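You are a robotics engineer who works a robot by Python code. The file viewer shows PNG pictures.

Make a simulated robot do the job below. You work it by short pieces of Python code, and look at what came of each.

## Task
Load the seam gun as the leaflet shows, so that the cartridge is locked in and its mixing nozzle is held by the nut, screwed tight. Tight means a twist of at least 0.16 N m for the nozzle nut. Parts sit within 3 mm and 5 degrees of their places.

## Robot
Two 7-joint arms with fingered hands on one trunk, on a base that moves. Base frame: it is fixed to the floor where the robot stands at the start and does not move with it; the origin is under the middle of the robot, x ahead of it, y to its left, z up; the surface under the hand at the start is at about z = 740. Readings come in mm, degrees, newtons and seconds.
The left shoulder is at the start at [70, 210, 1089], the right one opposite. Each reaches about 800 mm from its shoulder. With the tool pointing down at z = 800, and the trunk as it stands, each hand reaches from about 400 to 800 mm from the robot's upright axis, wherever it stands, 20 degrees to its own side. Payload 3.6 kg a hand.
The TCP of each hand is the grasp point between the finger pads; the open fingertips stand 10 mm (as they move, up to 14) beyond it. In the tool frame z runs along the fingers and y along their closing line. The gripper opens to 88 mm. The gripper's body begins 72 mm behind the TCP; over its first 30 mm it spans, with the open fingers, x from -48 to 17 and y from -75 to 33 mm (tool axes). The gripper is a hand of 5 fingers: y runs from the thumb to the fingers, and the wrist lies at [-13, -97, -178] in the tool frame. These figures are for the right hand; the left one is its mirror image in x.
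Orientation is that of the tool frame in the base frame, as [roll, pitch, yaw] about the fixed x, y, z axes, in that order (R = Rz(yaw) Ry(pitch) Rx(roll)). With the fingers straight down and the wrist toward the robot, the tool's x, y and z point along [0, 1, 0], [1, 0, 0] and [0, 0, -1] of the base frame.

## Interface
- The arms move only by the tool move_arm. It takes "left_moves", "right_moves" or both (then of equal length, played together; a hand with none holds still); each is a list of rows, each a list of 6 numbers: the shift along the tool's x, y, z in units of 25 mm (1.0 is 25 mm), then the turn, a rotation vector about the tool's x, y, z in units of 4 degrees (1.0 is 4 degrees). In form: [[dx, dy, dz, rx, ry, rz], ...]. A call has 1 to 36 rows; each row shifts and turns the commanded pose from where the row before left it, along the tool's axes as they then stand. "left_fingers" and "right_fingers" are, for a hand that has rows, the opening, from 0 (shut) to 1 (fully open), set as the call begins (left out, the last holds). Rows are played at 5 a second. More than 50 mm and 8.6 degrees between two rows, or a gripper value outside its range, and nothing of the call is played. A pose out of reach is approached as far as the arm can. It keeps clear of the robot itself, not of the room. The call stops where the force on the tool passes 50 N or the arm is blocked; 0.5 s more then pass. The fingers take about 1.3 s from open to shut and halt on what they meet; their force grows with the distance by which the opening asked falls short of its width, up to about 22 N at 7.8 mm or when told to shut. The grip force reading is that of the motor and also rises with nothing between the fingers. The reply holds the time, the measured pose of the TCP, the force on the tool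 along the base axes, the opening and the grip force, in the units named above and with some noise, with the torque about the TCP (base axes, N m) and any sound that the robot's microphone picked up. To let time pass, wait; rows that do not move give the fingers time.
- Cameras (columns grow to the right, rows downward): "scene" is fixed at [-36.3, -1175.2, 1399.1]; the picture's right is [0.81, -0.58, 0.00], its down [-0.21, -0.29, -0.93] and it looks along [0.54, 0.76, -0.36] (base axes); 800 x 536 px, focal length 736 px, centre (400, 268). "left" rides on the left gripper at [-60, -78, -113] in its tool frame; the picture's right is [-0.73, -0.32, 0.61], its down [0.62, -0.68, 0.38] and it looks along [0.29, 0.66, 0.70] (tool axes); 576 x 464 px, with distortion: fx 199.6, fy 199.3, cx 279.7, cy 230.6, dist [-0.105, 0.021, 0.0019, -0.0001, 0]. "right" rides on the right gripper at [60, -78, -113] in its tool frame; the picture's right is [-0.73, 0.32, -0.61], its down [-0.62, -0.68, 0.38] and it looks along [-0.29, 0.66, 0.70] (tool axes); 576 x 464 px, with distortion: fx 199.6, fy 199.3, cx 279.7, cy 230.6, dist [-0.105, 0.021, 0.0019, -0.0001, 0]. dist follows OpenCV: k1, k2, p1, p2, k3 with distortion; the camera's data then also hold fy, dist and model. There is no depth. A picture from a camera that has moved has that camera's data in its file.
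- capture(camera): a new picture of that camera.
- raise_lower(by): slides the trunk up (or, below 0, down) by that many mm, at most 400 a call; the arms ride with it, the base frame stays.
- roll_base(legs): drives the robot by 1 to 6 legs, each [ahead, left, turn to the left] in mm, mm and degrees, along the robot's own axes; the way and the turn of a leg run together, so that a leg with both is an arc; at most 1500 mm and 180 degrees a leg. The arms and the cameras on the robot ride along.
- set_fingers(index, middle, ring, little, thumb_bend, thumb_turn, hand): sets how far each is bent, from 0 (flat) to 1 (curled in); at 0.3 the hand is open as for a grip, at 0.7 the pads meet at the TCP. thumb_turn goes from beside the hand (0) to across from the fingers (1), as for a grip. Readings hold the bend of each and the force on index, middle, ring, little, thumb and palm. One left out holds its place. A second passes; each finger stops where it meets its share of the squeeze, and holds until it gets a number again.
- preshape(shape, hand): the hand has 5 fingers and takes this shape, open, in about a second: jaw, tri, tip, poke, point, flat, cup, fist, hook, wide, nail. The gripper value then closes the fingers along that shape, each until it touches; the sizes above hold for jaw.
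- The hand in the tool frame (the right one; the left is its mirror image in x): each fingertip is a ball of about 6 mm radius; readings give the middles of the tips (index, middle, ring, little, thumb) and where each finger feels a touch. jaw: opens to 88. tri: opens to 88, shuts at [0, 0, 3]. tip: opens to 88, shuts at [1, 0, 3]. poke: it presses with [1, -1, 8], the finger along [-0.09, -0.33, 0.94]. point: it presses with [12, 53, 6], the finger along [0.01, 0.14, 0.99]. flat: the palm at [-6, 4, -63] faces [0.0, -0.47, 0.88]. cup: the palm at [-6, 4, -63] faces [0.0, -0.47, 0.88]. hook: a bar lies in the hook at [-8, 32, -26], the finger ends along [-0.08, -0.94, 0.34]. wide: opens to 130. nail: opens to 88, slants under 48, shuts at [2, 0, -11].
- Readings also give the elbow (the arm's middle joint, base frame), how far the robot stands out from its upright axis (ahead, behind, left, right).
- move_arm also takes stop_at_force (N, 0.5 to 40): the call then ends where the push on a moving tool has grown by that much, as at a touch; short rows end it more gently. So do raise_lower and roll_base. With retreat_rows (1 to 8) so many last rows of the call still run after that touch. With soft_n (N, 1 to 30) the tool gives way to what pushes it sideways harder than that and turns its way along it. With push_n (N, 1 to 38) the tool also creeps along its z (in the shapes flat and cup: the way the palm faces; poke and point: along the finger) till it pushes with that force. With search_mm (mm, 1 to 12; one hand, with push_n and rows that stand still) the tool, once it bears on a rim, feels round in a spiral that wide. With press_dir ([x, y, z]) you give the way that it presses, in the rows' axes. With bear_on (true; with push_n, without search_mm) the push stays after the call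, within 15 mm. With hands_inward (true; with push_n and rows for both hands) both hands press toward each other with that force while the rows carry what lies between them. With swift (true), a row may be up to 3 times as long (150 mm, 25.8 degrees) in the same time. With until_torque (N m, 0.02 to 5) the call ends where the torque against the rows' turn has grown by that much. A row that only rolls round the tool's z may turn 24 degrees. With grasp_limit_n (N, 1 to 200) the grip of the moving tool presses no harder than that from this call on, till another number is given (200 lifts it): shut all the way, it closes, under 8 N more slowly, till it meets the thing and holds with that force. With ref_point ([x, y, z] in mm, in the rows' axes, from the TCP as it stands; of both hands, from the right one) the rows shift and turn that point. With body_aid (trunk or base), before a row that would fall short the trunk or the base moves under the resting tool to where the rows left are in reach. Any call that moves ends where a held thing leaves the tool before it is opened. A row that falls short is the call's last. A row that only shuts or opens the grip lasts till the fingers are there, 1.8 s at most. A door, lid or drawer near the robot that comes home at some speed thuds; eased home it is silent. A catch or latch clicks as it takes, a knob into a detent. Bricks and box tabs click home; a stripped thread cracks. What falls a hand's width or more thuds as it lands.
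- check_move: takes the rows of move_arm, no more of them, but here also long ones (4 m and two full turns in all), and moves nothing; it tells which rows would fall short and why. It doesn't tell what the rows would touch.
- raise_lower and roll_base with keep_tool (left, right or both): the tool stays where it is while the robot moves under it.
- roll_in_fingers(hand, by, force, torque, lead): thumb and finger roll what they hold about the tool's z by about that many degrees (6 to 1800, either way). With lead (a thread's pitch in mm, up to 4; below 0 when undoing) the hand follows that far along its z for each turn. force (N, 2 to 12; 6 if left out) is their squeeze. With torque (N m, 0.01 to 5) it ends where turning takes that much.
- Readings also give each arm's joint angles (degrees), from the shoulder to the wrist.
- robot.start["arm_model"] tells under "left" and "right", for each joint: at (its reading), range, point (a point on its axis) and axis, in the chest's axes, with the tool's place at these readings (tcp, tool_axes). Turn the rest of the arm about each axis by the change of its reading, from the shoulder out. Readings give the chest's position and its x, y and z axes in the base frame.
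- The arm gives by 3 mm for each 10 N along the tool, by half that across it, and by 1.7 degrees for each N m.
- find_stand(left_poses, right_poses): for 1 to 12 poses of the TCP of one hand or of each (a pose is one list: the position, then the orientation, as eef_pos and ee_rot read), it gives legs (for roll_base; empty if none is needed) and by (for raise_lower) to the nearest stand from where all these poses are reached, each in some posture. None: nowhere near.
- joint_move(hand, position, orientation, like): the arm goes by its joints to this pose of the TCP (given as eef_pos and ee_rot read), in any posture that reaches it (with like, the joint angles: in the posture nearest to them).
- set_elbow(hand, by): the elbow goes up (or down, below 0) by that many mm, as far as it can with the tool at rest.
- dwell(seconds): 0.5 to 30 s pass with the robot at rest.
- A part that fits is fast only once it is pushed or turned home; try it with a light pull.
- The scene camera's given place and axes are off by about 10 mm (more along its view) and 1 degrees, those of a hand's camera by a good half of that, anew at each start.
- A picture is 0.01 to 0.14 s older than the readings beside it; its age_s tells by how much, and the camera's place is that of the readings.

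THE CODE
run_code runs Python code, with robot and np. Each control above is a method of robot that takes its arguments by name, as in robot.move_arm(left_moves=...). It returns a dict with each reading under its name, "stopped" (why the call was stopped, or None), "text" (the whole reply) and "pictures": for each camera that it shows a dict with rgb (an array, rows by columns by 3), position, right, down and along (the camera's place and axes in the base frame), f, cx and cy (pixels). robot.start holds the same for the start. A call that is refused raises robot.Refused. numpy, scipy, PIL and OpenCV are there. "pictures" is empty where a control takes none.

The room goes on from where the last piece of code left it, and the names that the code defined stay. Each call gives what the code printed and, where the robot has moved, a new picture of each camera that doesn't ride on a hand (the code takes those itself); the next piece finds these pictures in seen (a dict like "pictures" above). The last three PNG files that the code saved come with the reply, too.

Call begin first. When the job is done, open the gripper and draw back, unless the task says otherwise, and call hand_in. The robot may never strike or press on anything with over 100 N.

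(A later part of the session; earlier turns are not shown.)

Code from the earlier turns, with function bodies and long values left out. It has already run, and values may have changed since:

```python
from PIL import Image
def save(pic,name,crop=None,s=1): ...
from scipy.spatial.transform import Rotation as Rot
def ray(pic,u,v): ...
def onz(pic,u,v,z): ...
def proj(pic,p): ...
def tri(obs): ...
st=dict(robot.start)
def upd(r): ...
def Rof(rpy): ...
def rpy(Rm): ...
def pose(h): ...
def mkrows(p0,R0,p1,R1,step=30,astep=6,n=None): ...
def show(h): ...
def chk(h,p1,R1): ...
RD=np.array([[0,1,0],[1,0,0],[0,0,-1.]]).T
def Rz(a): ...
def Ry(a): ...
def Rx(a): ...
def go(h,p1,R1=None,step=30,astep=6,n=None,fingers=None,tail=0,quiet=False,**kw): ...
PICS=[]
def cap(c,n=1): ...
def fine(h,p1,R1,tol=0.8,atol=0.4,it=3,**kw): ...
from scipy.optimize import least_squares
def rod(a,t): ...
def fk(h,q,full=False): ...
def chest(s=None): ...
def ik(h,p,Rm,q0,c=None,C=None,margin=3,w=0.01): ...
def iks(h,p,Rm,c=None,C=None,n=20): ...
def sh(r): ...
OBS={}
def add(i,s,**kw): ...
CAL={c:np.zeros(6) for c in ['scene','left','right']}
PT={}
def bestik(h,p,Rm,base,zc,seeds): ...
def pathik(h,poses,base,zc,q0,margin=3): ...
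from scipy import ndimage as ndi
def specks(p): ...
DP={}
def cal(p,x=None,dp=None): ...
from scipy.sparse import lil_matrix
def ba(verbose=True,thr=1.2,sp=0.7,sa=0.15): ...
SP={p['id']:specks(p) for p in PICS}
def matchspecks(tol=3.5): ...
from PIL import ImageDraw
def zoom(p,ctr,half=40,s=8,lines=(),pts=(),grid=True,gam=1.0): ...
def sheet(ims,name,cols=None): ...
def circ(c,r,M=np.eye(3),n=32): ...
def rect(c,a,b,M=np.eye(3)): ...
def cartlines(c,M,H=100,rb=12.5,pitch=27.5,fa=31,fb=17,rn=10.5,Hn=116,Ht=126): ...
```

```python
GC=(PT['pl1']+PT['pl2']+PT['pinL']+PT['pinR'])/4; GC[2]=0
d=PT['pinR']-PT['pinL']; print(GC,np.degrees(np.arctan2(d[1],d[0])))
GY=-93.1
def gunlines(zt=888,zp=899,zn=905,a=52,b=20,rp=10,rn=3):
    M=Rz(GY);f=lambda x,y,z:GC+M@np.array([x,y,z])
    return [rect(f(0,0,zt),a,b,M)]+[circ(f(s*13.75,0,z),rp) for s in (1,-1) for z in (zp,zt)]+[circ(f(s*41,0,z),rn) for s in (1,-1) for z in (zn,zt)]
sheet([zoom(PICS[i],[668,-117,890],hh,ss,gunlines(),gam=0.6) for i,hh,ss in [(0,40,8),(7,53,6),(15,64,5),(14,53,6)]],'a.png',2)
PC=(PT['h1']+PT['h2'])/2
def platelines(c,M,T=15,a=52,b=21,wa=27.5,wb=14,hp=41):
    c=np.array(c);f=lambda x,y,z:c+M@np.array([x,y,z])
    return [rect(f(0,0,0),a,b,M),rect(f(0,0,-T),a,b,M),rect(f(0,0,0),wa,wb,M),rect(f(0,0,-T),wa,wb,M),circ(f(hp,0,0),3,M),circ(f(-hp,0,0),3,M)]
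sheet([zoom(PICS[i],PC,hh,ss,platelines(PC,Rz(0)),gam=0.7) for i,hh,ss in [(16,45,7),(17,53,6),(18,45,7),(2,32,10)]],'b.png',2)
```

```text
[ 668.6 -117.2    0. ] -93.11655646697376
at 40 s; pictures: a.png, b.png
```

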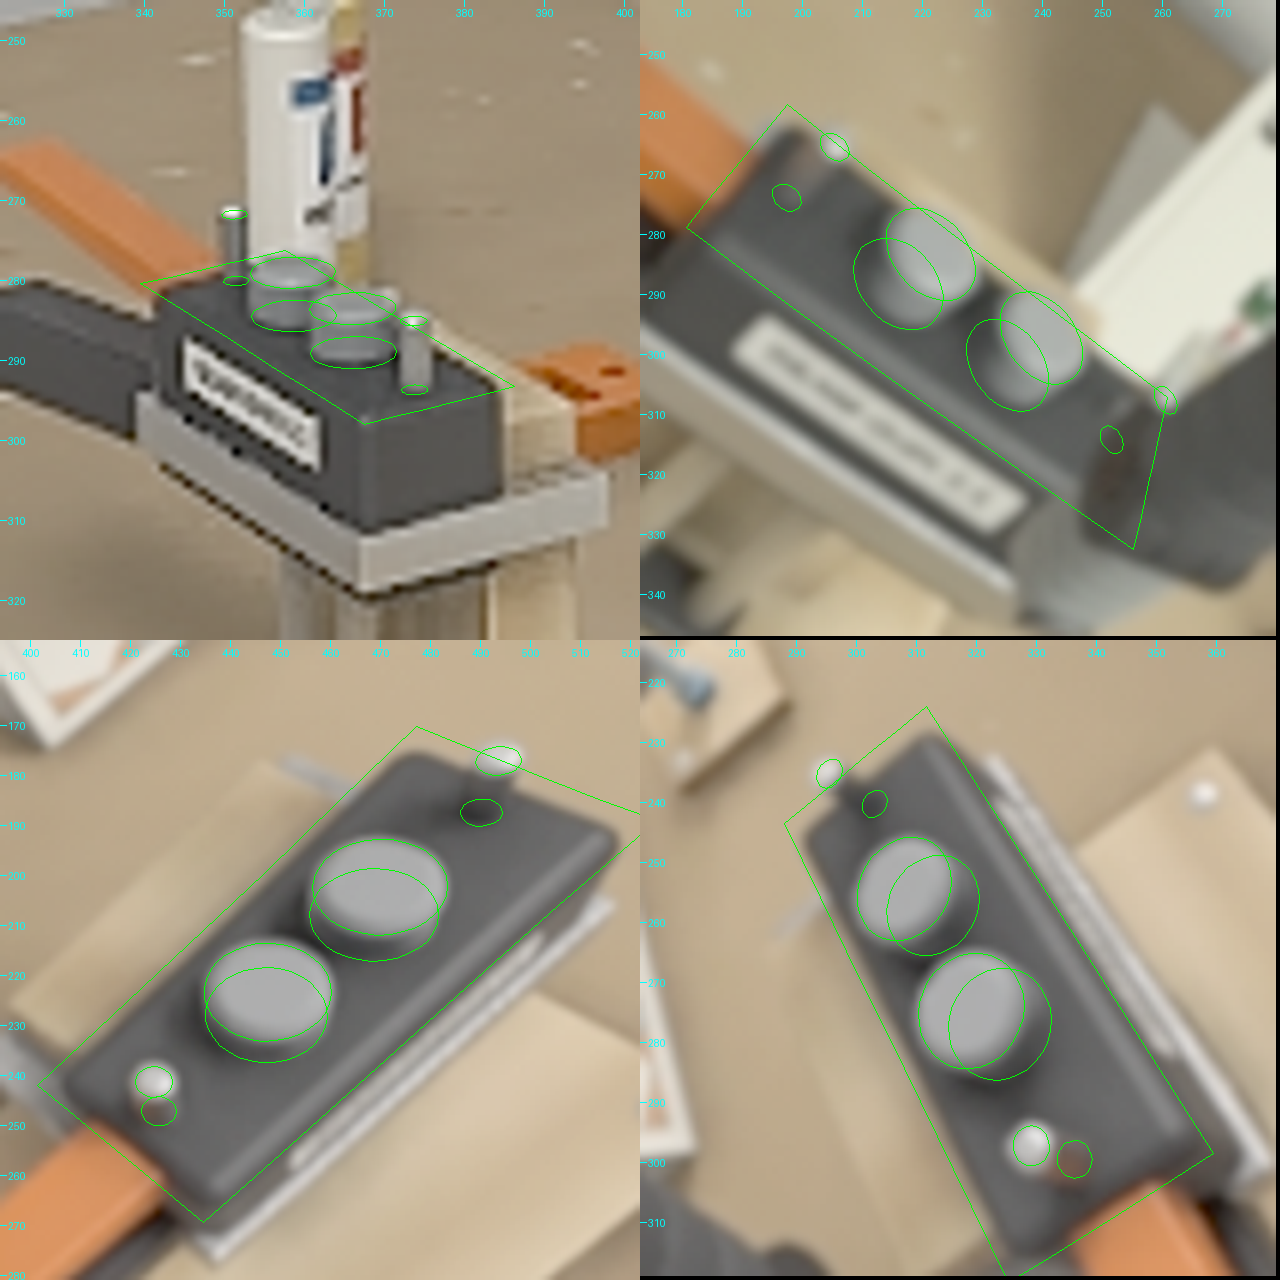

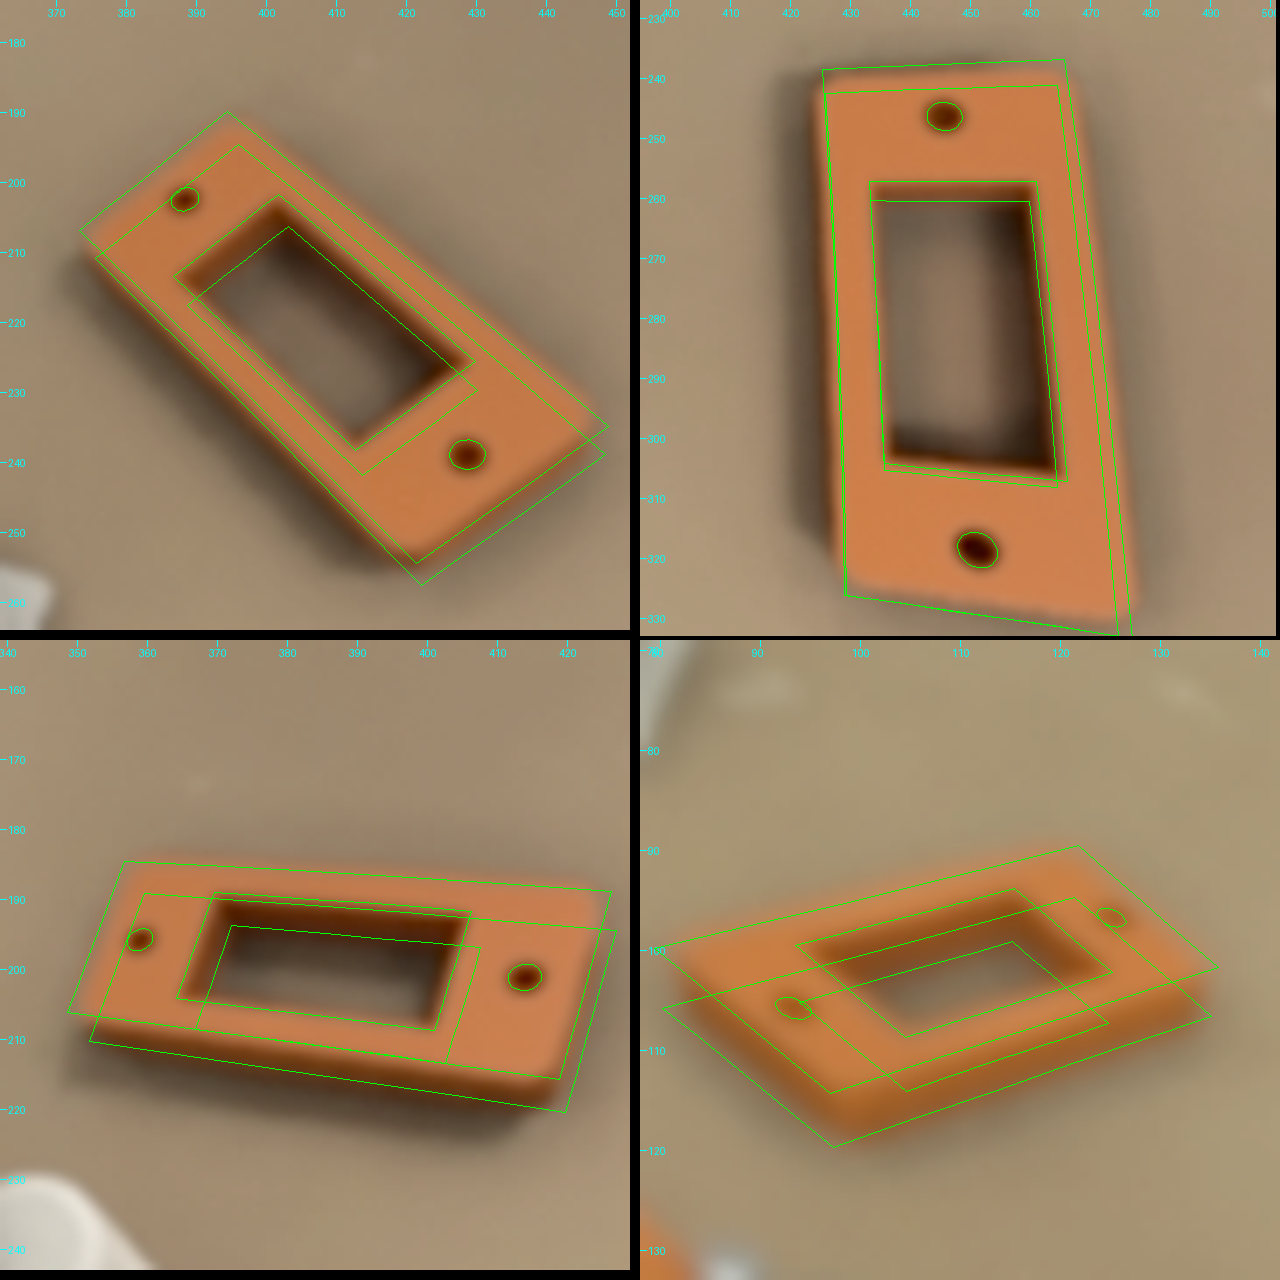

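```python
r=upd(robot.preshape(shape='tri',hand='left'));print(st['left_fingertips'],st['left_bend'],st['left_width'])
Rp=Rz(37.7)@RD
r=fine('left',np.array([868.5,195.5,905]),Rp)
sh(r)
r=go('left',[868.5,195.5,905],Rp,fingers=0.62,tail=4);print(st['left_fingertips'],st['left_bend'],st['left_width'])
r=go('left',[868.5,195.5,905],Rp,fingers=0.95,tail=4);print(st['left_fingertips'],st['left_bend'],st['left_width'])
p=cap('left',4);print(p['id'])
zoom(p,[300,260],130,4,cartlines([868.5,195.5,740],Rz(37.7),rb=12.75)).save('a.png')
```

```text
[[-7.0, 48.9, 2.6], [6.6, 50.2, 3.2], [21.4, -5.8, -44.1], [30.5, -8.0, -46.8], [0.3, -49.8, 1.0]] [0.31, 0.3, 0.93, 0.92, 0.3, 0.97] 86.2
left pos [869.2 194.9 905.4] rot [180.    0.2 127.8] F [-0.4 -0.6 -0.5] M [-0.01, -0.04, 0.01] w 86.2 gf 0.1 ff [0.0, 0.0, 0.0, 0.0, 0.0, 0.0] stop None t 46.3
left pos [868.5 194.9 906.3] rot [180.    0.2 127.8] F [-0.7  0.4  0.9] M [0.0, 0.01, -0.02] w 55.2 gf 0.0 ff [0.0, 0.0, 0.0, 0.0, 0.1, 0.0] stop None t 47.7
[[-7.4, 33.2, 4.4], [7.5, 33.1, 2.7], [21.2, -5.5, -47.0], [30.7, -6.9, -52.2], [0.1, -33.5, 2.6]] [0.45, 0.45, 0.95, 0.97, 0.45, 0.99] 55.2
left pos [867.9 195.4 903.1] rot [-179.8   -0.4  127.9] F [-0.4 -0.3  0.7] M [0.02, 0.02, 0.01] w 79.4 gf 0.0 ff [0.1, 0.1, 0.1, 0.0, 0.0, 0.1] stop None t 48.8
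[[-7.4, 48.8, 2.8], [7.5, 47.0, 3.0], [21.2, -5.5, -47.0], [30.7, -6.9, -52.2], [-0.2, -47.0, 2.0]] [0.32, 0.32, 0.95, 0.97, 0.35, 0.98] 79.4
19
at 49 s; pictures: scene, a.png
```

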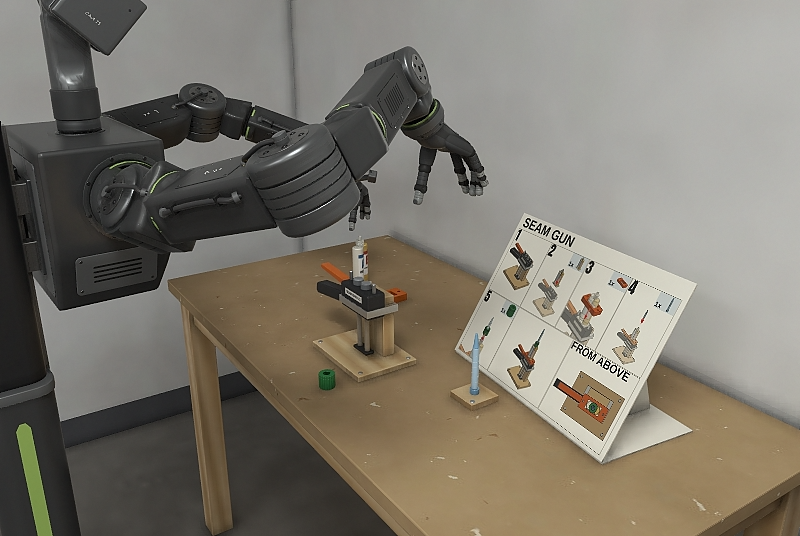

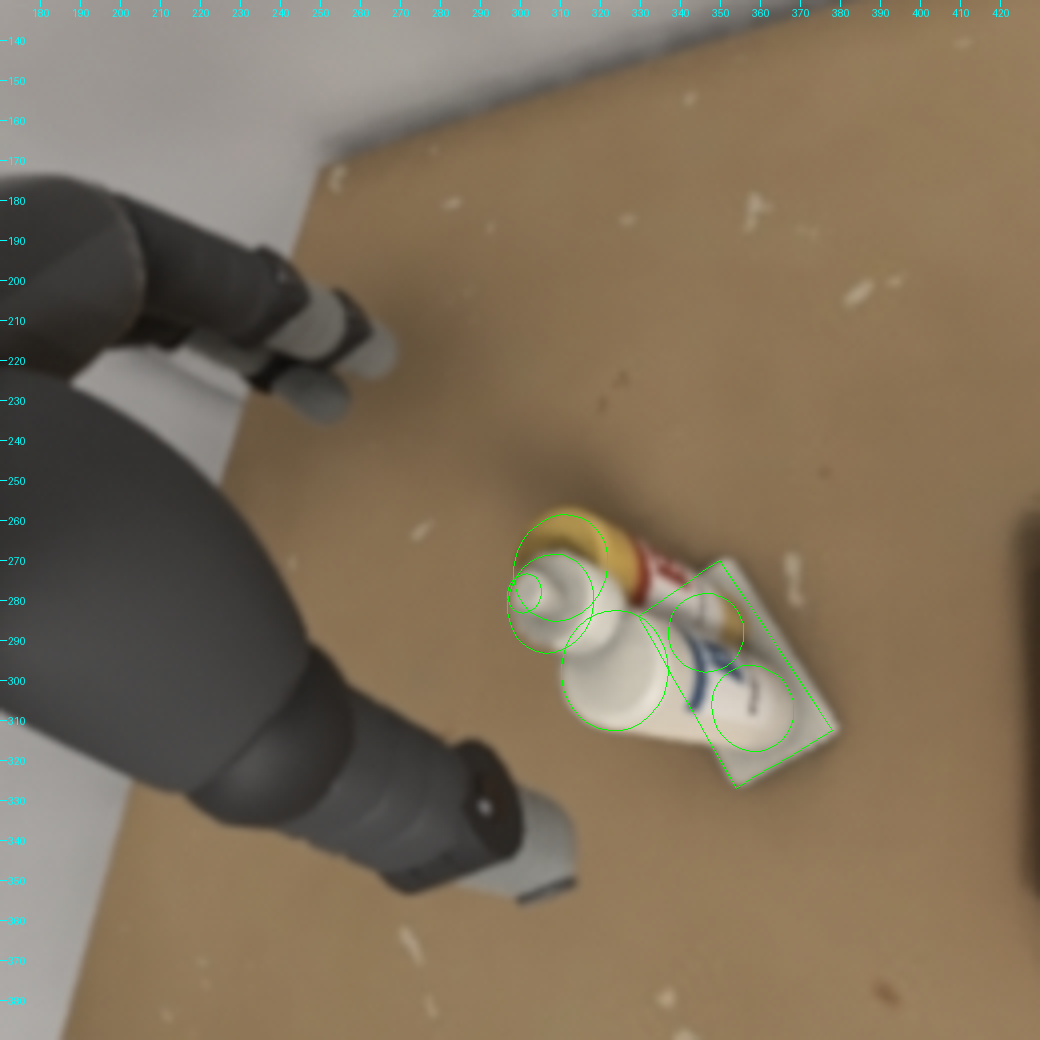

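```python
r=go('left',[868.7,195.2,860],Rp,step=10,stop_at_force=4,tail=2)
r=go('left',[868.7,195.2,823],Rp,step=8,stop_at_force=4,tail=2)
p=cap('left',4);print(p['id'])
zoom(p,[300,260],130,4,cartlines([868.5,195.5,740],Rz(37.7),rb=12.75)).save('a.png')
q=cap('scene',2);zoom(q,[360,230],60,8).save('b.png')
```

```text
left pos [868.7 195.6 861.8] rot [-179.9   -0.1  127.3] F [-0.3 -0.8  0.7] M [0.02, 0.03, 0.0] w 79.4 gf 0.1 ff [0.0, 0.0, 0.0, 0.1, 0.1, 0.1] stop None t 51.1
left pos [870.8 194.9 821.2] rot [-179.9    0.5  127.8] F [ 0.   0.5 -0.7] M [0.01, 0.02, -0.01] w 79.4 gf 0.0 ff [0.0, 0.0, 0.1, 0.0, 0.0, 0.0] stop None t 53.2
20
at 53 s; pictures: scene, a.png, b.png
```

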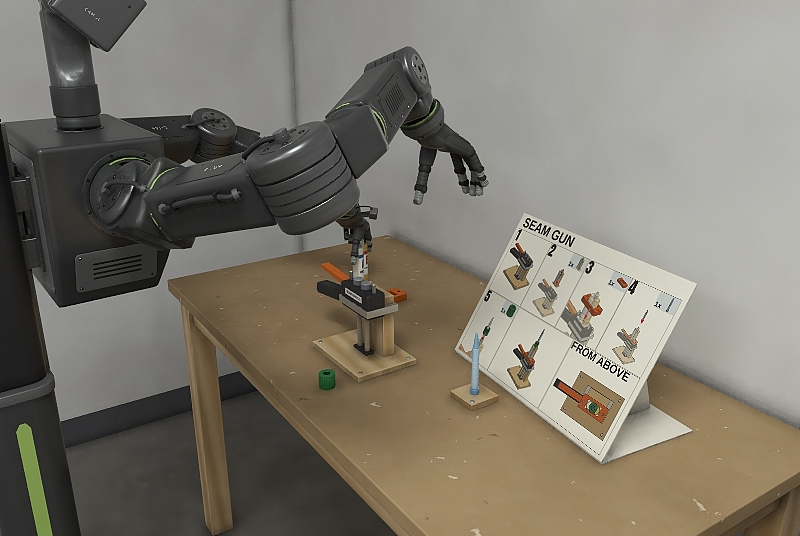

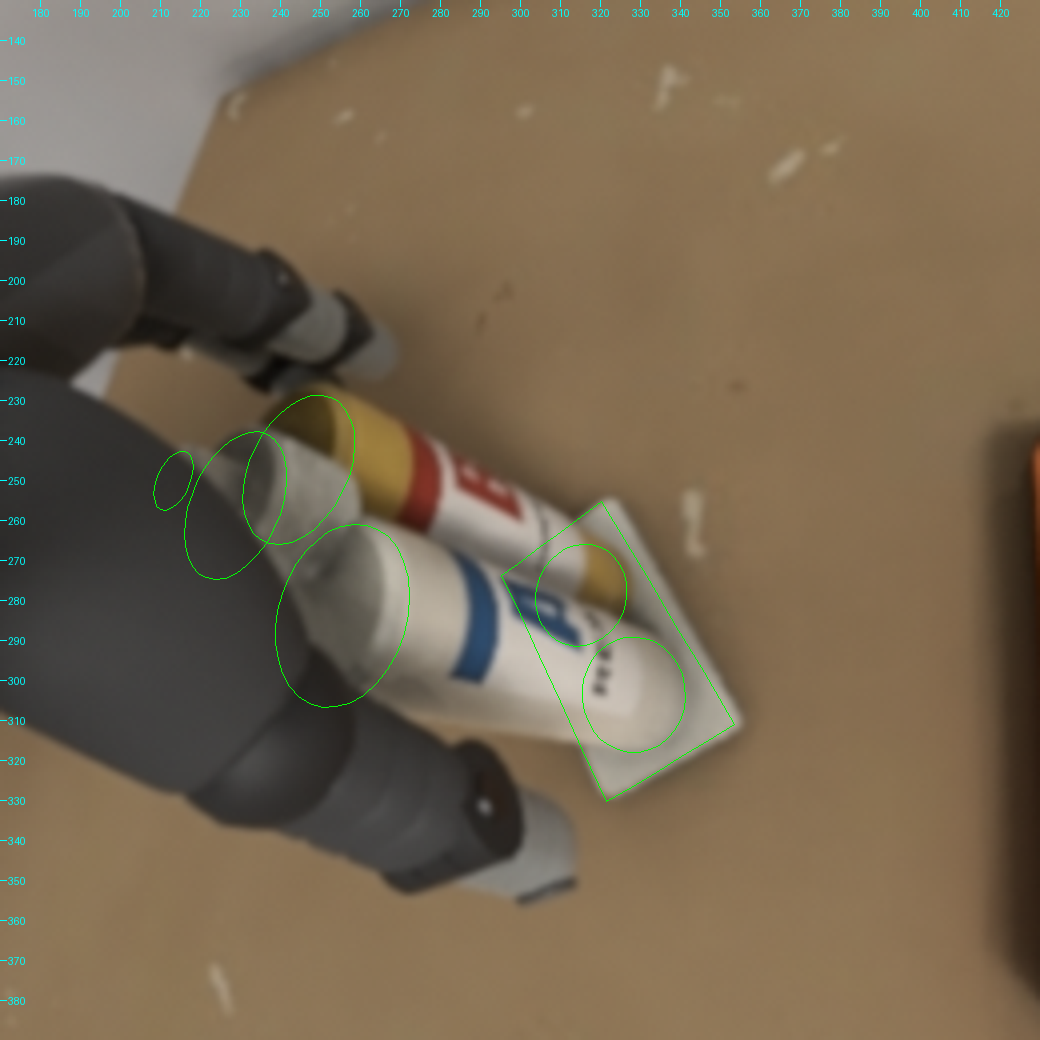

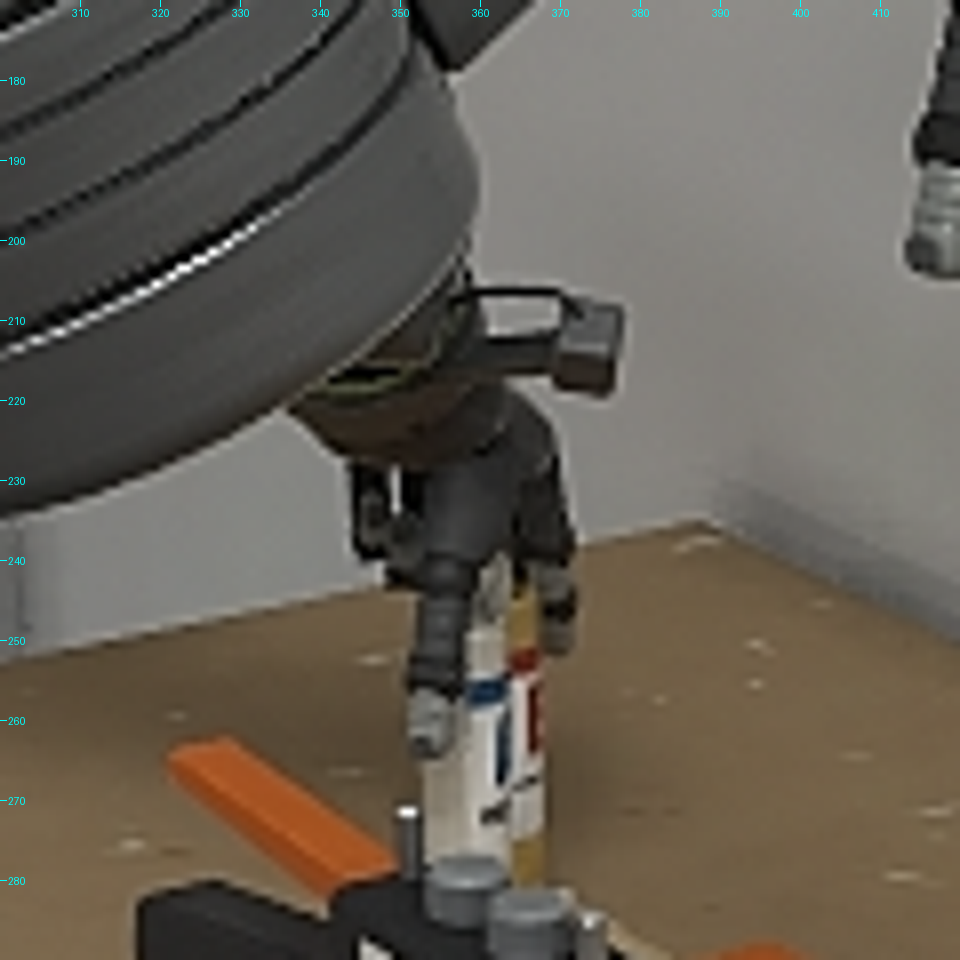

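```python
for i in range(3):
    r=upd(robot.dwell(seconds=0.5));show('left')
def grip(h,f,n=6,**kw):
    r=upd(robot.move_arm(**{h+'_moves':[[0]*6]*n,h+'_fingers':f},**kw));show(h);print(st[h+'_fingertips']);sh(r);return r
r=grip('left',0.70,4)
r=grip('left',0.0,8,grasp_limit_n=5)
p=cap('left',4);print(p['id'])
zoom(p,[300,260],130,4,cartlines([868.5,195.5,740],Rz(37.7),rb=12.75)).save('a.png')
print(r['text'])
```

```text
left pos [870.9 194.7 821.2] rot [-179.9    0.5  127.7] F [-0.1 -0.3 -0.9] M [-0.01, -0.02, -0.03] w 79.4 gf 0.0 ff [0.0, 0.1, 0.0, 0.0, 0.1, 0.0] stop None t 53.7
left pos [870.9 194.7 821.2] rot [-179.9    0.5  127.7] F [ 0.4  0.8 -0.3] M [-0.03, 0.01, -0.03] w 79.4 gf 0.0 ff [0.0, 0.1, 0.0, 0.1, 0.0, 0.0] stop None t 54.2
left pos [870.9 194.7 821.2] rot [-179.9    0.5  127.7] F [0.4 0.3 1.4] M [-0.02, 0.0, -0.01] w 79.4 gf 0.0 ff [0.0, 0.1, 0.0, 0.1, 0.0, 0.0] stop None t 54.7
left pos [870.9 194.7 821.2] rot [-179.9    0.5  127.7] F [ 0.  -0.3  0.2] M [0.01, 0.01, -0.02] w 62.8 gf 0.0 ff [0.0, 0.0, 0.0, 0.0, 0.0, 0.0] stop None t 56.3
[[-6.8, 36.9, 3.3], [7.0, 36.8, 2.4], [21.2, -5.5, -47.0], [30.7, -6.9, -52.2], [-0.2, -36.8, 3.1]]
left pos [870.9 194.8 821. ] rot [-179.9    0.5  127.7] F [-0.2  0.4  0.3] M [0.0, 0.0, -0.02] w 45.8 gf 4.9 ff [2.3, 2.7, 0.0, 0.0, 4.9, 0.0] stop None t 58.9
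[[-7.5, 27.3, 3.7], [6.5, 28.3, 3.2], [21.3, -4.7, -52.6], [31.2, -4.7, -58.0], [0.4, -32.0, 1.9]]
22
time_s: 58.9
left_eef_pos: [870.9, 194.8, 821.0]
left_ee_rot: [-179.9, 0.5, 127.7]
left_wrist_force: [-0.2, 0.4, 0.3]
left_mean force: [0.12, 0.06, -0.07]
left_moment: [0.0, 0.0, -0.02]
left_width: 45.8
left_gripper_force: 4.9
left_shape: tri
left_bend: [0.5, 0.5, 1.0, 1.0, 0.49, 1.0]
left_finger forces: [2.3, 2.7, 0.0, 0.0, 4.9, 0.0]
left_fingertips: [[-7.5, 27.3, 3.7], [6.5, 28.3, 3.2], [21.3, -4.7, -52.6], [31.2, -4.7, -58.0], [0.4, -32.0, 1.9]]
left_touch: [[-5.2, 24.4, 3.0], [4.9, 24.5, 2.8], -, -, [1.0, -27.4, 2.5]]
left_joint angles: [89.8, 19.9, -123.4, 56.6, 67.0, -55.8, 92.5]
left_elbow: [545.1, 261.2, 1125.7]
right_eef_pos: [661.7, -357.5, 1119.3]
right_ee_rot: [179.8, 0.3, 90.6]
right_wrist_force: [0.9, -0.7, 0.5]
right_mean force: [0.0, 0.13, -0.12]
right_moment: [0.0, 0.0, 0.02]
right_width: 87.7
right_gripper_force: 0.2
right_shape: jaw
right_bend: [0.3, 0.3, 0.3, 0.3, 0.3, 0.97]
right_finger forces: [0.1, 0.1, 0.0, 0.0, 0.0, 0.1]
right_fingertips: [[4.8, 48.3, 2.5], [-9.4, 50.1, 2.5], [-23.5, 49.5, 0.3], [-36.0, 47.7, -15.2], [-0.2, -49.4, 0.8]]
right_joint angles: [147.2, 73.7, -125.2, 115.3, -91.9, 73.1, -140.4]
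right_elbow: [321.5, -529.7, 1227.5]
left joints allow a turn about the tool's z of: [50.0, -30.0]
trunk travel left (down, up): [-679.0, 261.0]
robot x, y, heading: [176.3, -30.8, 0.1]
stands out: [738.0, 267.0, 369.0, 571.0]
chest position: [182.1, -31.6, 1144.0]
chest axes: [[1.0, 0.0022, -0.0031], [-0.0022, 1.0, 0.0008], [0.0031, -0.0008, 1.0]]
at 59 s; pictures: scene, a.png
```

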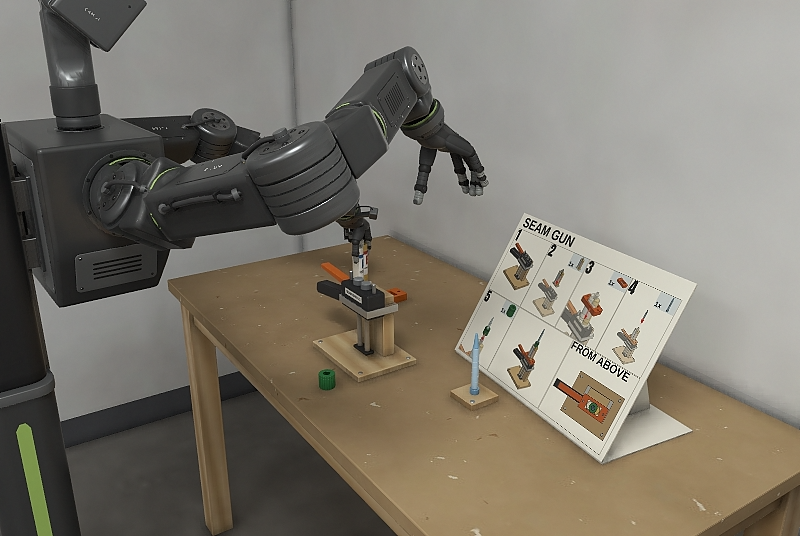

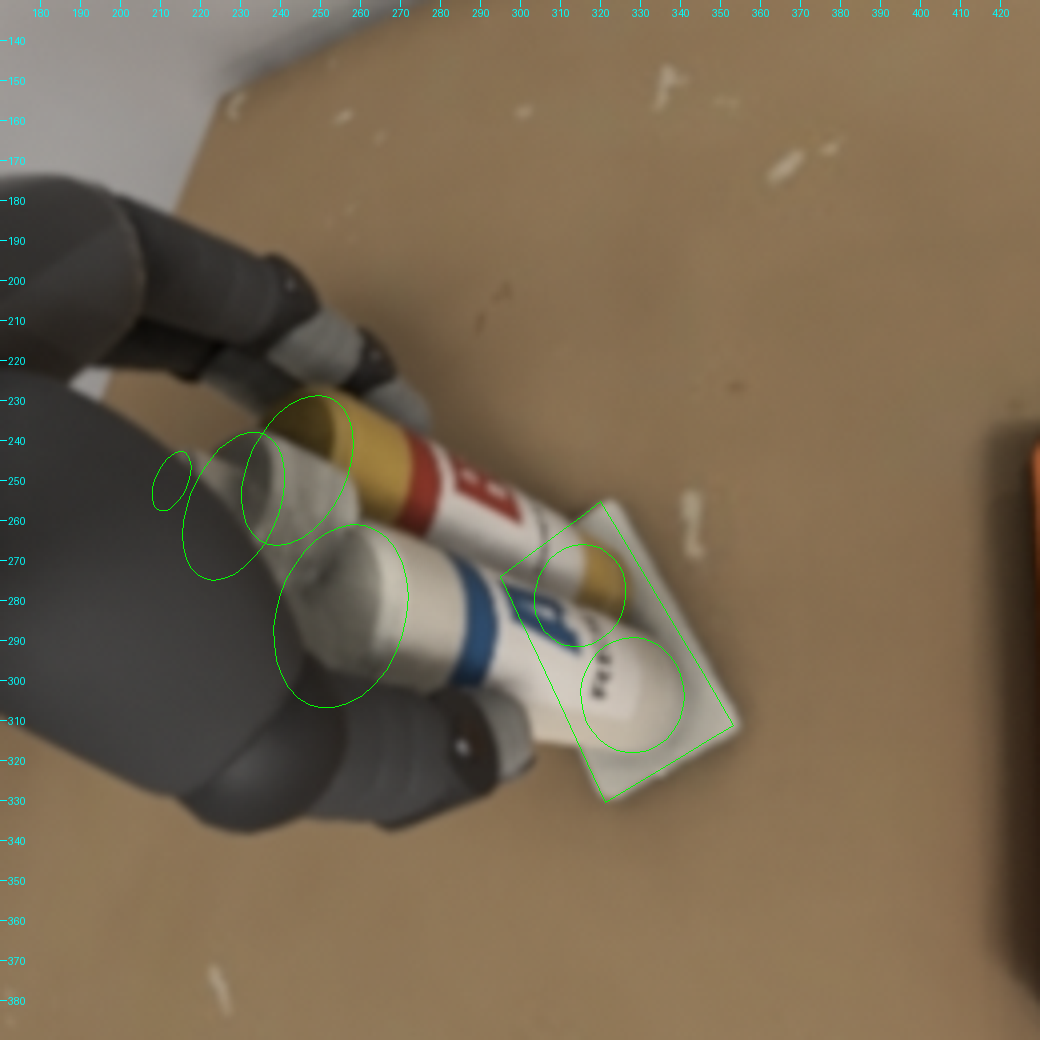

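```python
r=grip('left',0.0,5,grasp_limit_n=18);print(st['left_touch'])
p0,R0=pose('left')
r=go('left',p0+[0,0,20],step=5);sh(r)
r=go('left',p0+[-10,0,110],step=15,tail=2);sh(r);print(st['left_touch'],st['left_mean force'])
def inhand(h,ct,Mt):
    p,Rm=pose(h);return p+Rm@np.array(ct),Rm@Mt
MC=np.array([[0,1,0],[1,0,0],[0,0,-1.]]).T  # cartridge axes in tool
CT=np.array([0,-1,81.])
p=cap('left',4);print(p['id'])
zoom(p,[300,260],100,5,cartlines(*inhand('left',CT,MC),rb=12.75)).save('a.png')
```

```text
left pos [870.9 194.7 821.1] rot [-179.9    0.5  127.7] F [ 1.1  0.6 -0.5] M [-0.02, 0.0, -0.01] w 41.4 gf 17.7 ff [8.9, 9.0, 0.1, 0.0, 17.2, 0.0] stop None t 60.0
[[-8.4, 26.5, 3.3], [6.9, 26.8, 2.9], [21.4, -4.0, -55.2], [30.0, -4.8, -59.1], [0.5, -31.0, 3.0]]
[[-5.5, 22.8, 3.5], [5.8, 24.0, 3.3], None, None, [0.6, -27.2, 2.4]]
left pos [869.6 194.1 842.4] rot [-180.     0.5  127.8] F [-0.4 -0.2 -0.6] M [0.0, -0.03, 0.03] w 41.4 gf 18.2 ff [8.7, 9.1, 0.1, 0.0, 17.2, 0.1] stop None t 61.2
left pos [860.3 193.4 930.8] rot [-179.9    0.5  127.7] F [ 0.2  0.4 -0.4] M [-0.04, -0.02, -0.01] w 41.4 gf 17.1 ff [8.9, 9.1, 0.0, 0.0, 17.1, 0.0] stop None t 63.3
[[-6.3, 23.3, 3.4], [5.7, 23.5, 2.6], None, None, [-0.6, -26.8, 3.6]] [-0.14, -0.11, -1.27]
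23
at 63 s; pictures: scene, a.png
```

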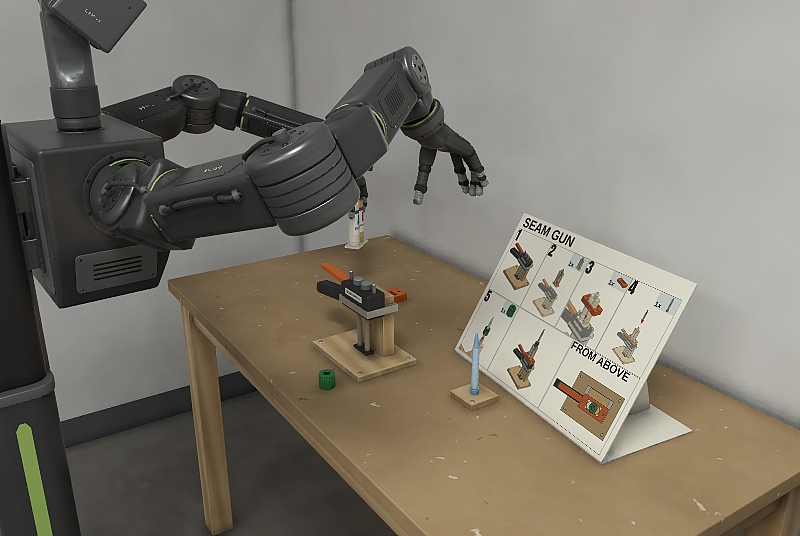

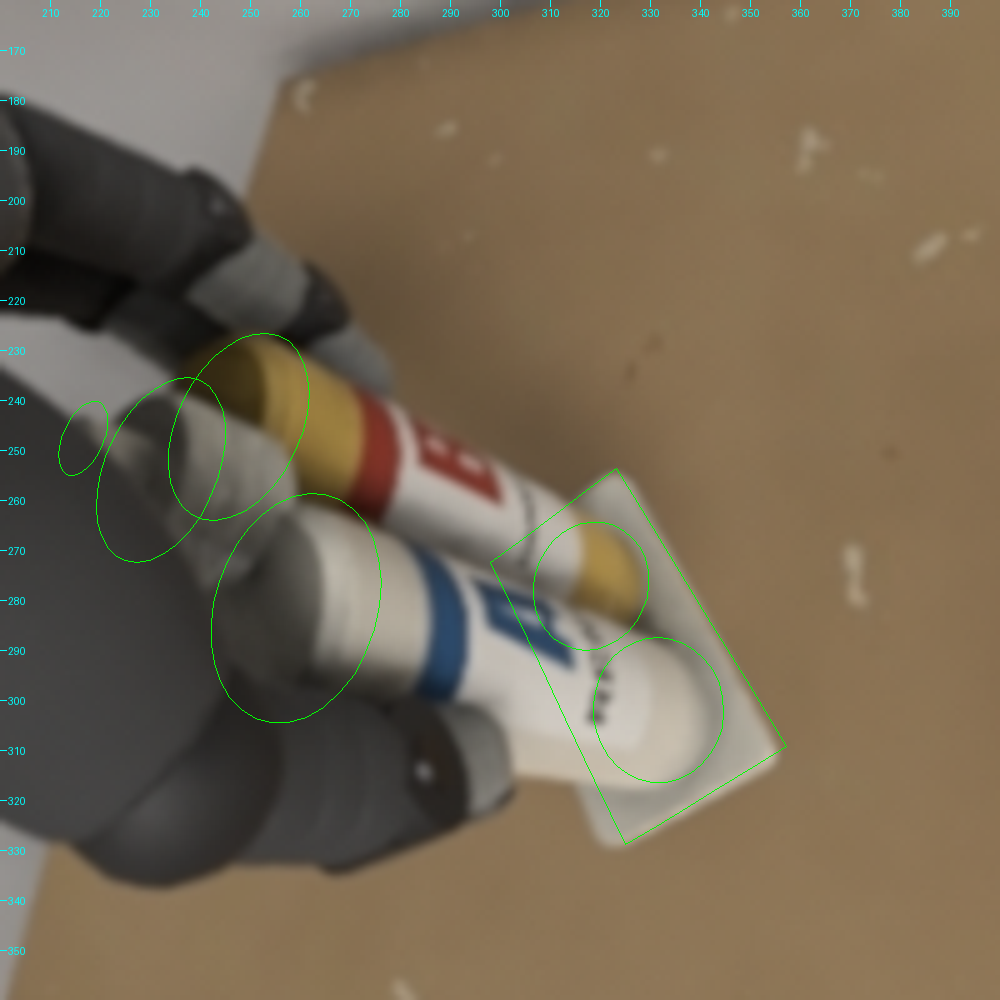

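```python
r=go('right',[590,-300,960],Rz(15)@RD,step=25);sh(r);print(st['right_joint angles'],st['right_elbow'])
r=go('left',[820,170,1045],Rz(10)@RD,step=15,astep=4);sh(r)
r=go('left',[730,30,1055],Rz(-45)@RD,step=15,astep=4);sh(r)
Rg=Rz(GY)@RD
r=go('left',[668.6,-117.2,1045],Rg,step=15,astep=4);sh(r)
r=go('left',[668.6,-118.2,1005],Rg,step=10,astep=4,tail=2);sh(r);print(st['left_touch'],st['left_mean force'],st['left_joint angles'])
ps=[cap('left',4),cap('right',4),cap('scene',4)];print([p['id'] for p in ps])
def ov(p,ctr,hh,ss,lines,**kw): return zoom(p,ctr,hh,ss,lines,**kw)
ln=cartlines(*inhand('left',CT,MC),rb=12.75)+[(l,'yellow') for l in gunlines()[1:]]
zoom(ps[0],[668,-117,930],80,6,ln).save('a.png')
zoom(ps[1],[668,-117,950],100,5,ln).save('b.png')
zoom(ps[2],[668,-117,960],60,8,ln).save('c.png')
```

```text
right pos [ 591.3 -304.2  961.3] rot [179.8  -0.1 104.9] F [-0.4  0.4  0.2] M [-0.04, -0.05, -0.03] w 87.7 gf 0.0 ff [0.0, 0.0, 0.0, 0.0, 0.0, 0.0] stop None t 65.5
[130.4, 87.7, -131.6, 138.4, -114.2, 58.6, -137.3] [288.6, -544.1, 1152.1]
left pos [ 821.   170.1 1044.5] rot [179.7  -0.4  99.8] F [ 0.2  0.2 -1. ] M [-0.02, 0.0, -0.03] w 41.3 gf 17.6 ff [9.0, 9.3, 0.1, 0.0, 17.0, 0.0] stop None t 67.8
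left pos [ 729.6   31.1 1056.9] rot [-179.8    0.3   45. ] F [ 0.1 -0.6 -1.1] M [-0.01, 0.01, 0.01] w 41.3 gf 18.6 ff [9.1, 9.5, 0.1, 0.1, 16.9, 0.1] stop None t 71.1
left pos [ 671.1 -118.1 1043.3] rot [-179.9   -0.2   -2.6] F [-1.2  0.4 -0.8] M [-0.01, 0.01, 0.03] w 41.0 gf 18.0 ff [9.1, 9.7, 0.0, 0.0, 16.9, 0.1] stop None t 74.2
left pos [ 666.9 -118.2 1003.8] rot [-179.8   -0.1   -3. ] F [ 0.  -0.1 -1.4] M [-0.01, 0.0, 0.02] w 41.0 gf 18.0 ff [10.8, 11.2, 0.0, 0.0, 17.6, 0.0] stop None t 75.4
[[-5.1, 23.0, 3.4], [6.2, 23.9, 3.3], None, None, [0.1, -27.1, 3.1]] [0.36, 0.02, -1.02] [96.4, 16.4, -91.8, 85.3, 113.1, -57.2, -29.4]
[24, 25, 26]
at 75 s; pictures: scene, a.png, b.png, c.png
```

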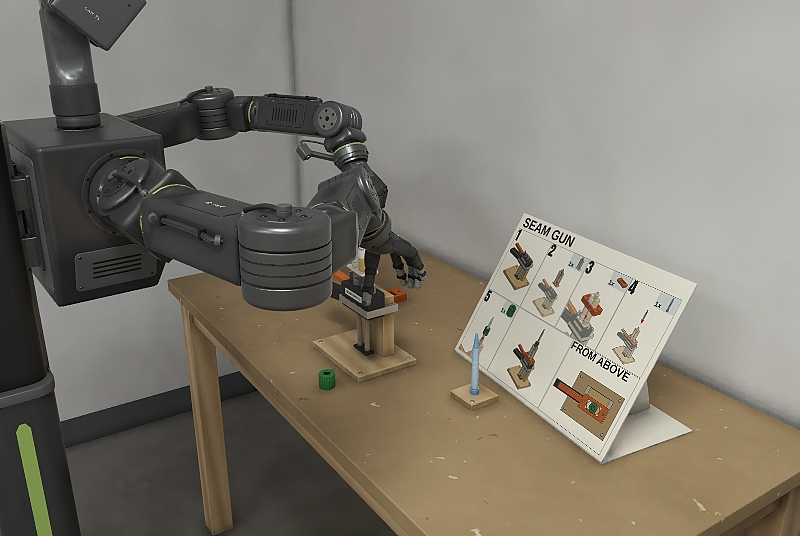

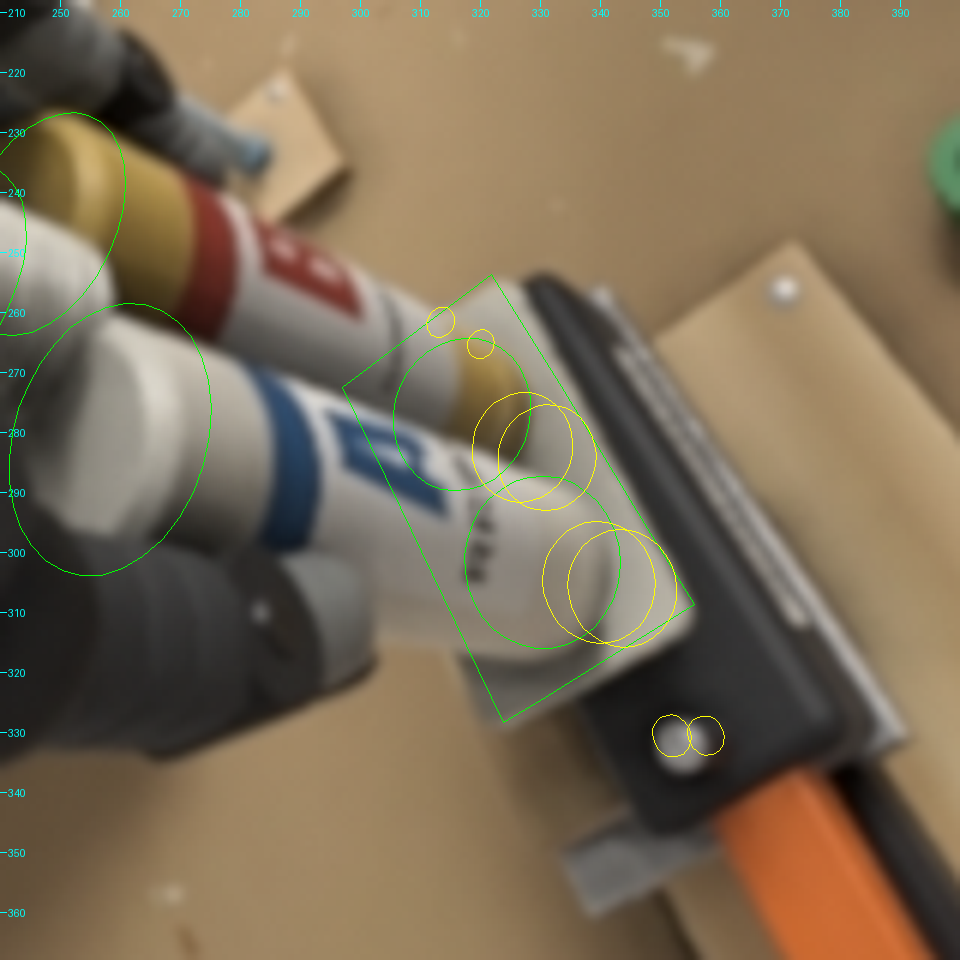

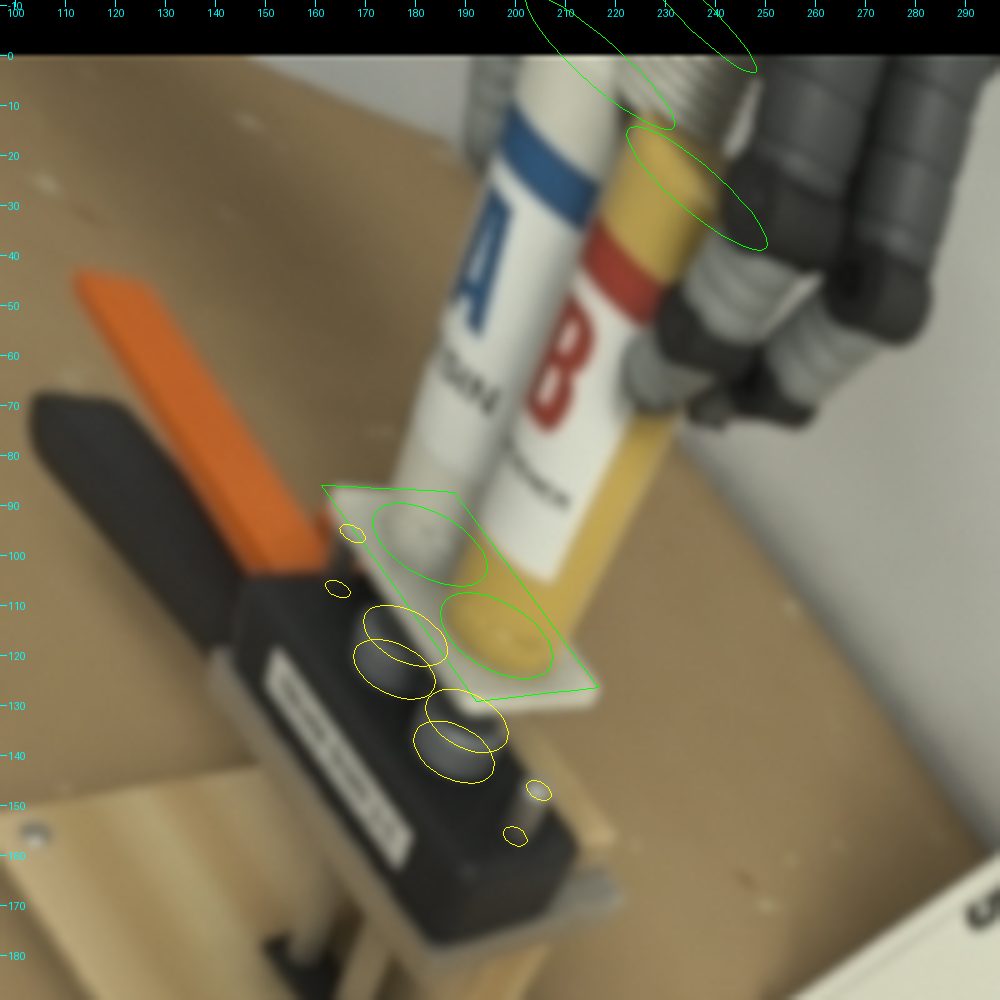

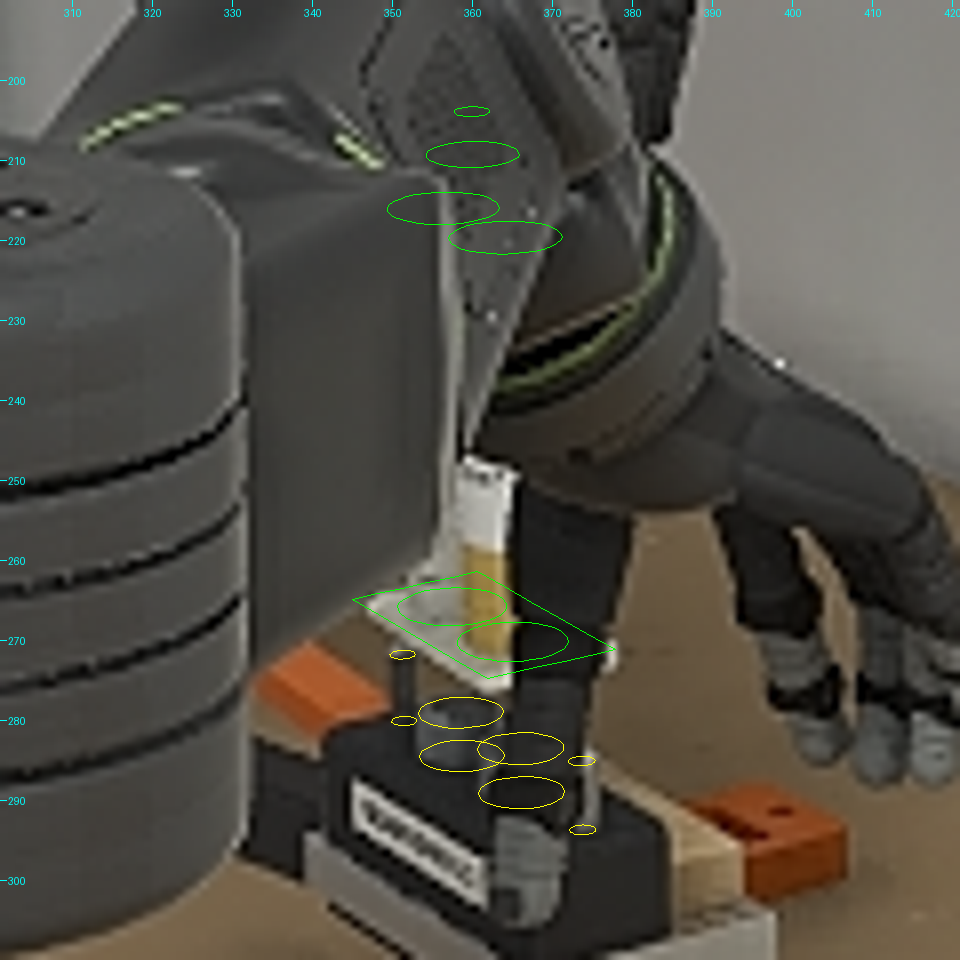

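```python
def locate(p,extra={},sp=1.5,sa=0.3,verbose=True):
    "refine one picture's pose from table specks and named points"
    sk=specks(p);names=[k for k in PT if k.startswith('s_')];X=np.array([PT[k] for k in names])
    dp=np.zeros(6)
    for tol in (4,2):
        c=cal(p,None,dp);front=((X-c['position'])@c['along'])>0.35*np.linalg.norm(X-c['position'],axis=1)
        uv=proj(c,X);A=[];B=[]
        for q in sk:
            d=np.linalg.norm(uv-q,axis=1)+1e3*~front;j=d.argmin()
            if d[j]<tol: A.append(X[j]);B.append(q)
        for k,v in extra.items(): A.append(PT[k]);B.append(v)
        if not A: break
        A=np.array(A);B=np.array(B)
        f=lambda x:np.r_[((proj(cal(p,None,x),A)-B)/0.35).ravel(),x/np.array([sp]*3+[sa]*3)]
        s=least_squares(f,dp,loss='soft_l1',f_scale=1.5);dp=s.x
    DP[p['id']]=dp
    if verbose: print(p['id'],'n',len(A),'dp',np.round(dp,2).tolist(),'rms',round(float(np.sqrt(np.mean((s.fun[:-6]*0.35)**2))),2) if len(A) else None)
def blob(p,u,v,r=3,sign=1):
    g=ndi.gaussian_filter(p['rgb'].astype(float).mean(2),0.7)*sign
    for it in range(3):
        x0,y0=int(round(u-0.5)),int(round(v-0.5));yy,xx=np.mgrid[y0-r-1:y0+r+2,x0-r-1:x0+r+2];w=g[yy,xx]
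        m=(xx+.5-u)**2+(yy+.5-v)**2<=(r+.5)**2;w=np.clip(w-(w[m].max()+w[m].min())/2,0,None)*m
        u,v=(xx*w).sum()/w.sum()+.5,(yy*w).sum()/w.sum()+.5
    return (u,v)
def named(p,ks,r=3):
    return {k:blob(p,*proj(cal(p),PT[k])[0],r=r,sign=-1 if k in('nut','h1','h2') else 1) for k in ks}
locate(ps[0],named(ps[0],['A','B','pinL'],4));locate(ps[1],named(ps[1],['A','B','pinR'],3))
ln=cartlines(*inhand('left',CT,MC),rb=12.75)[:1]+[(l,'yellow') for l in gunlines()[1:]]
zoom(ps[0],[668,-117,920],50,10).save('a.png')
zoom(ps[1],[668,-117,920],50,10).save('b.png')
sheet([zoom(ps[0],[668,-117,920],50,7,ln),zoom(ps[1],[668,-117,920],50,7,ln)],'c.png')
```

```text
24 n 27 dp [-1.82, -0.13, 1.4, 0.04, 0.03, -0.06] rms 0.41
25 n 22 dp [0.94, -0.26, -0.04, 0.03, 0.02, 0.01] rms 0.76
at 75 s; pictures: a.png, b.png, c.png
```

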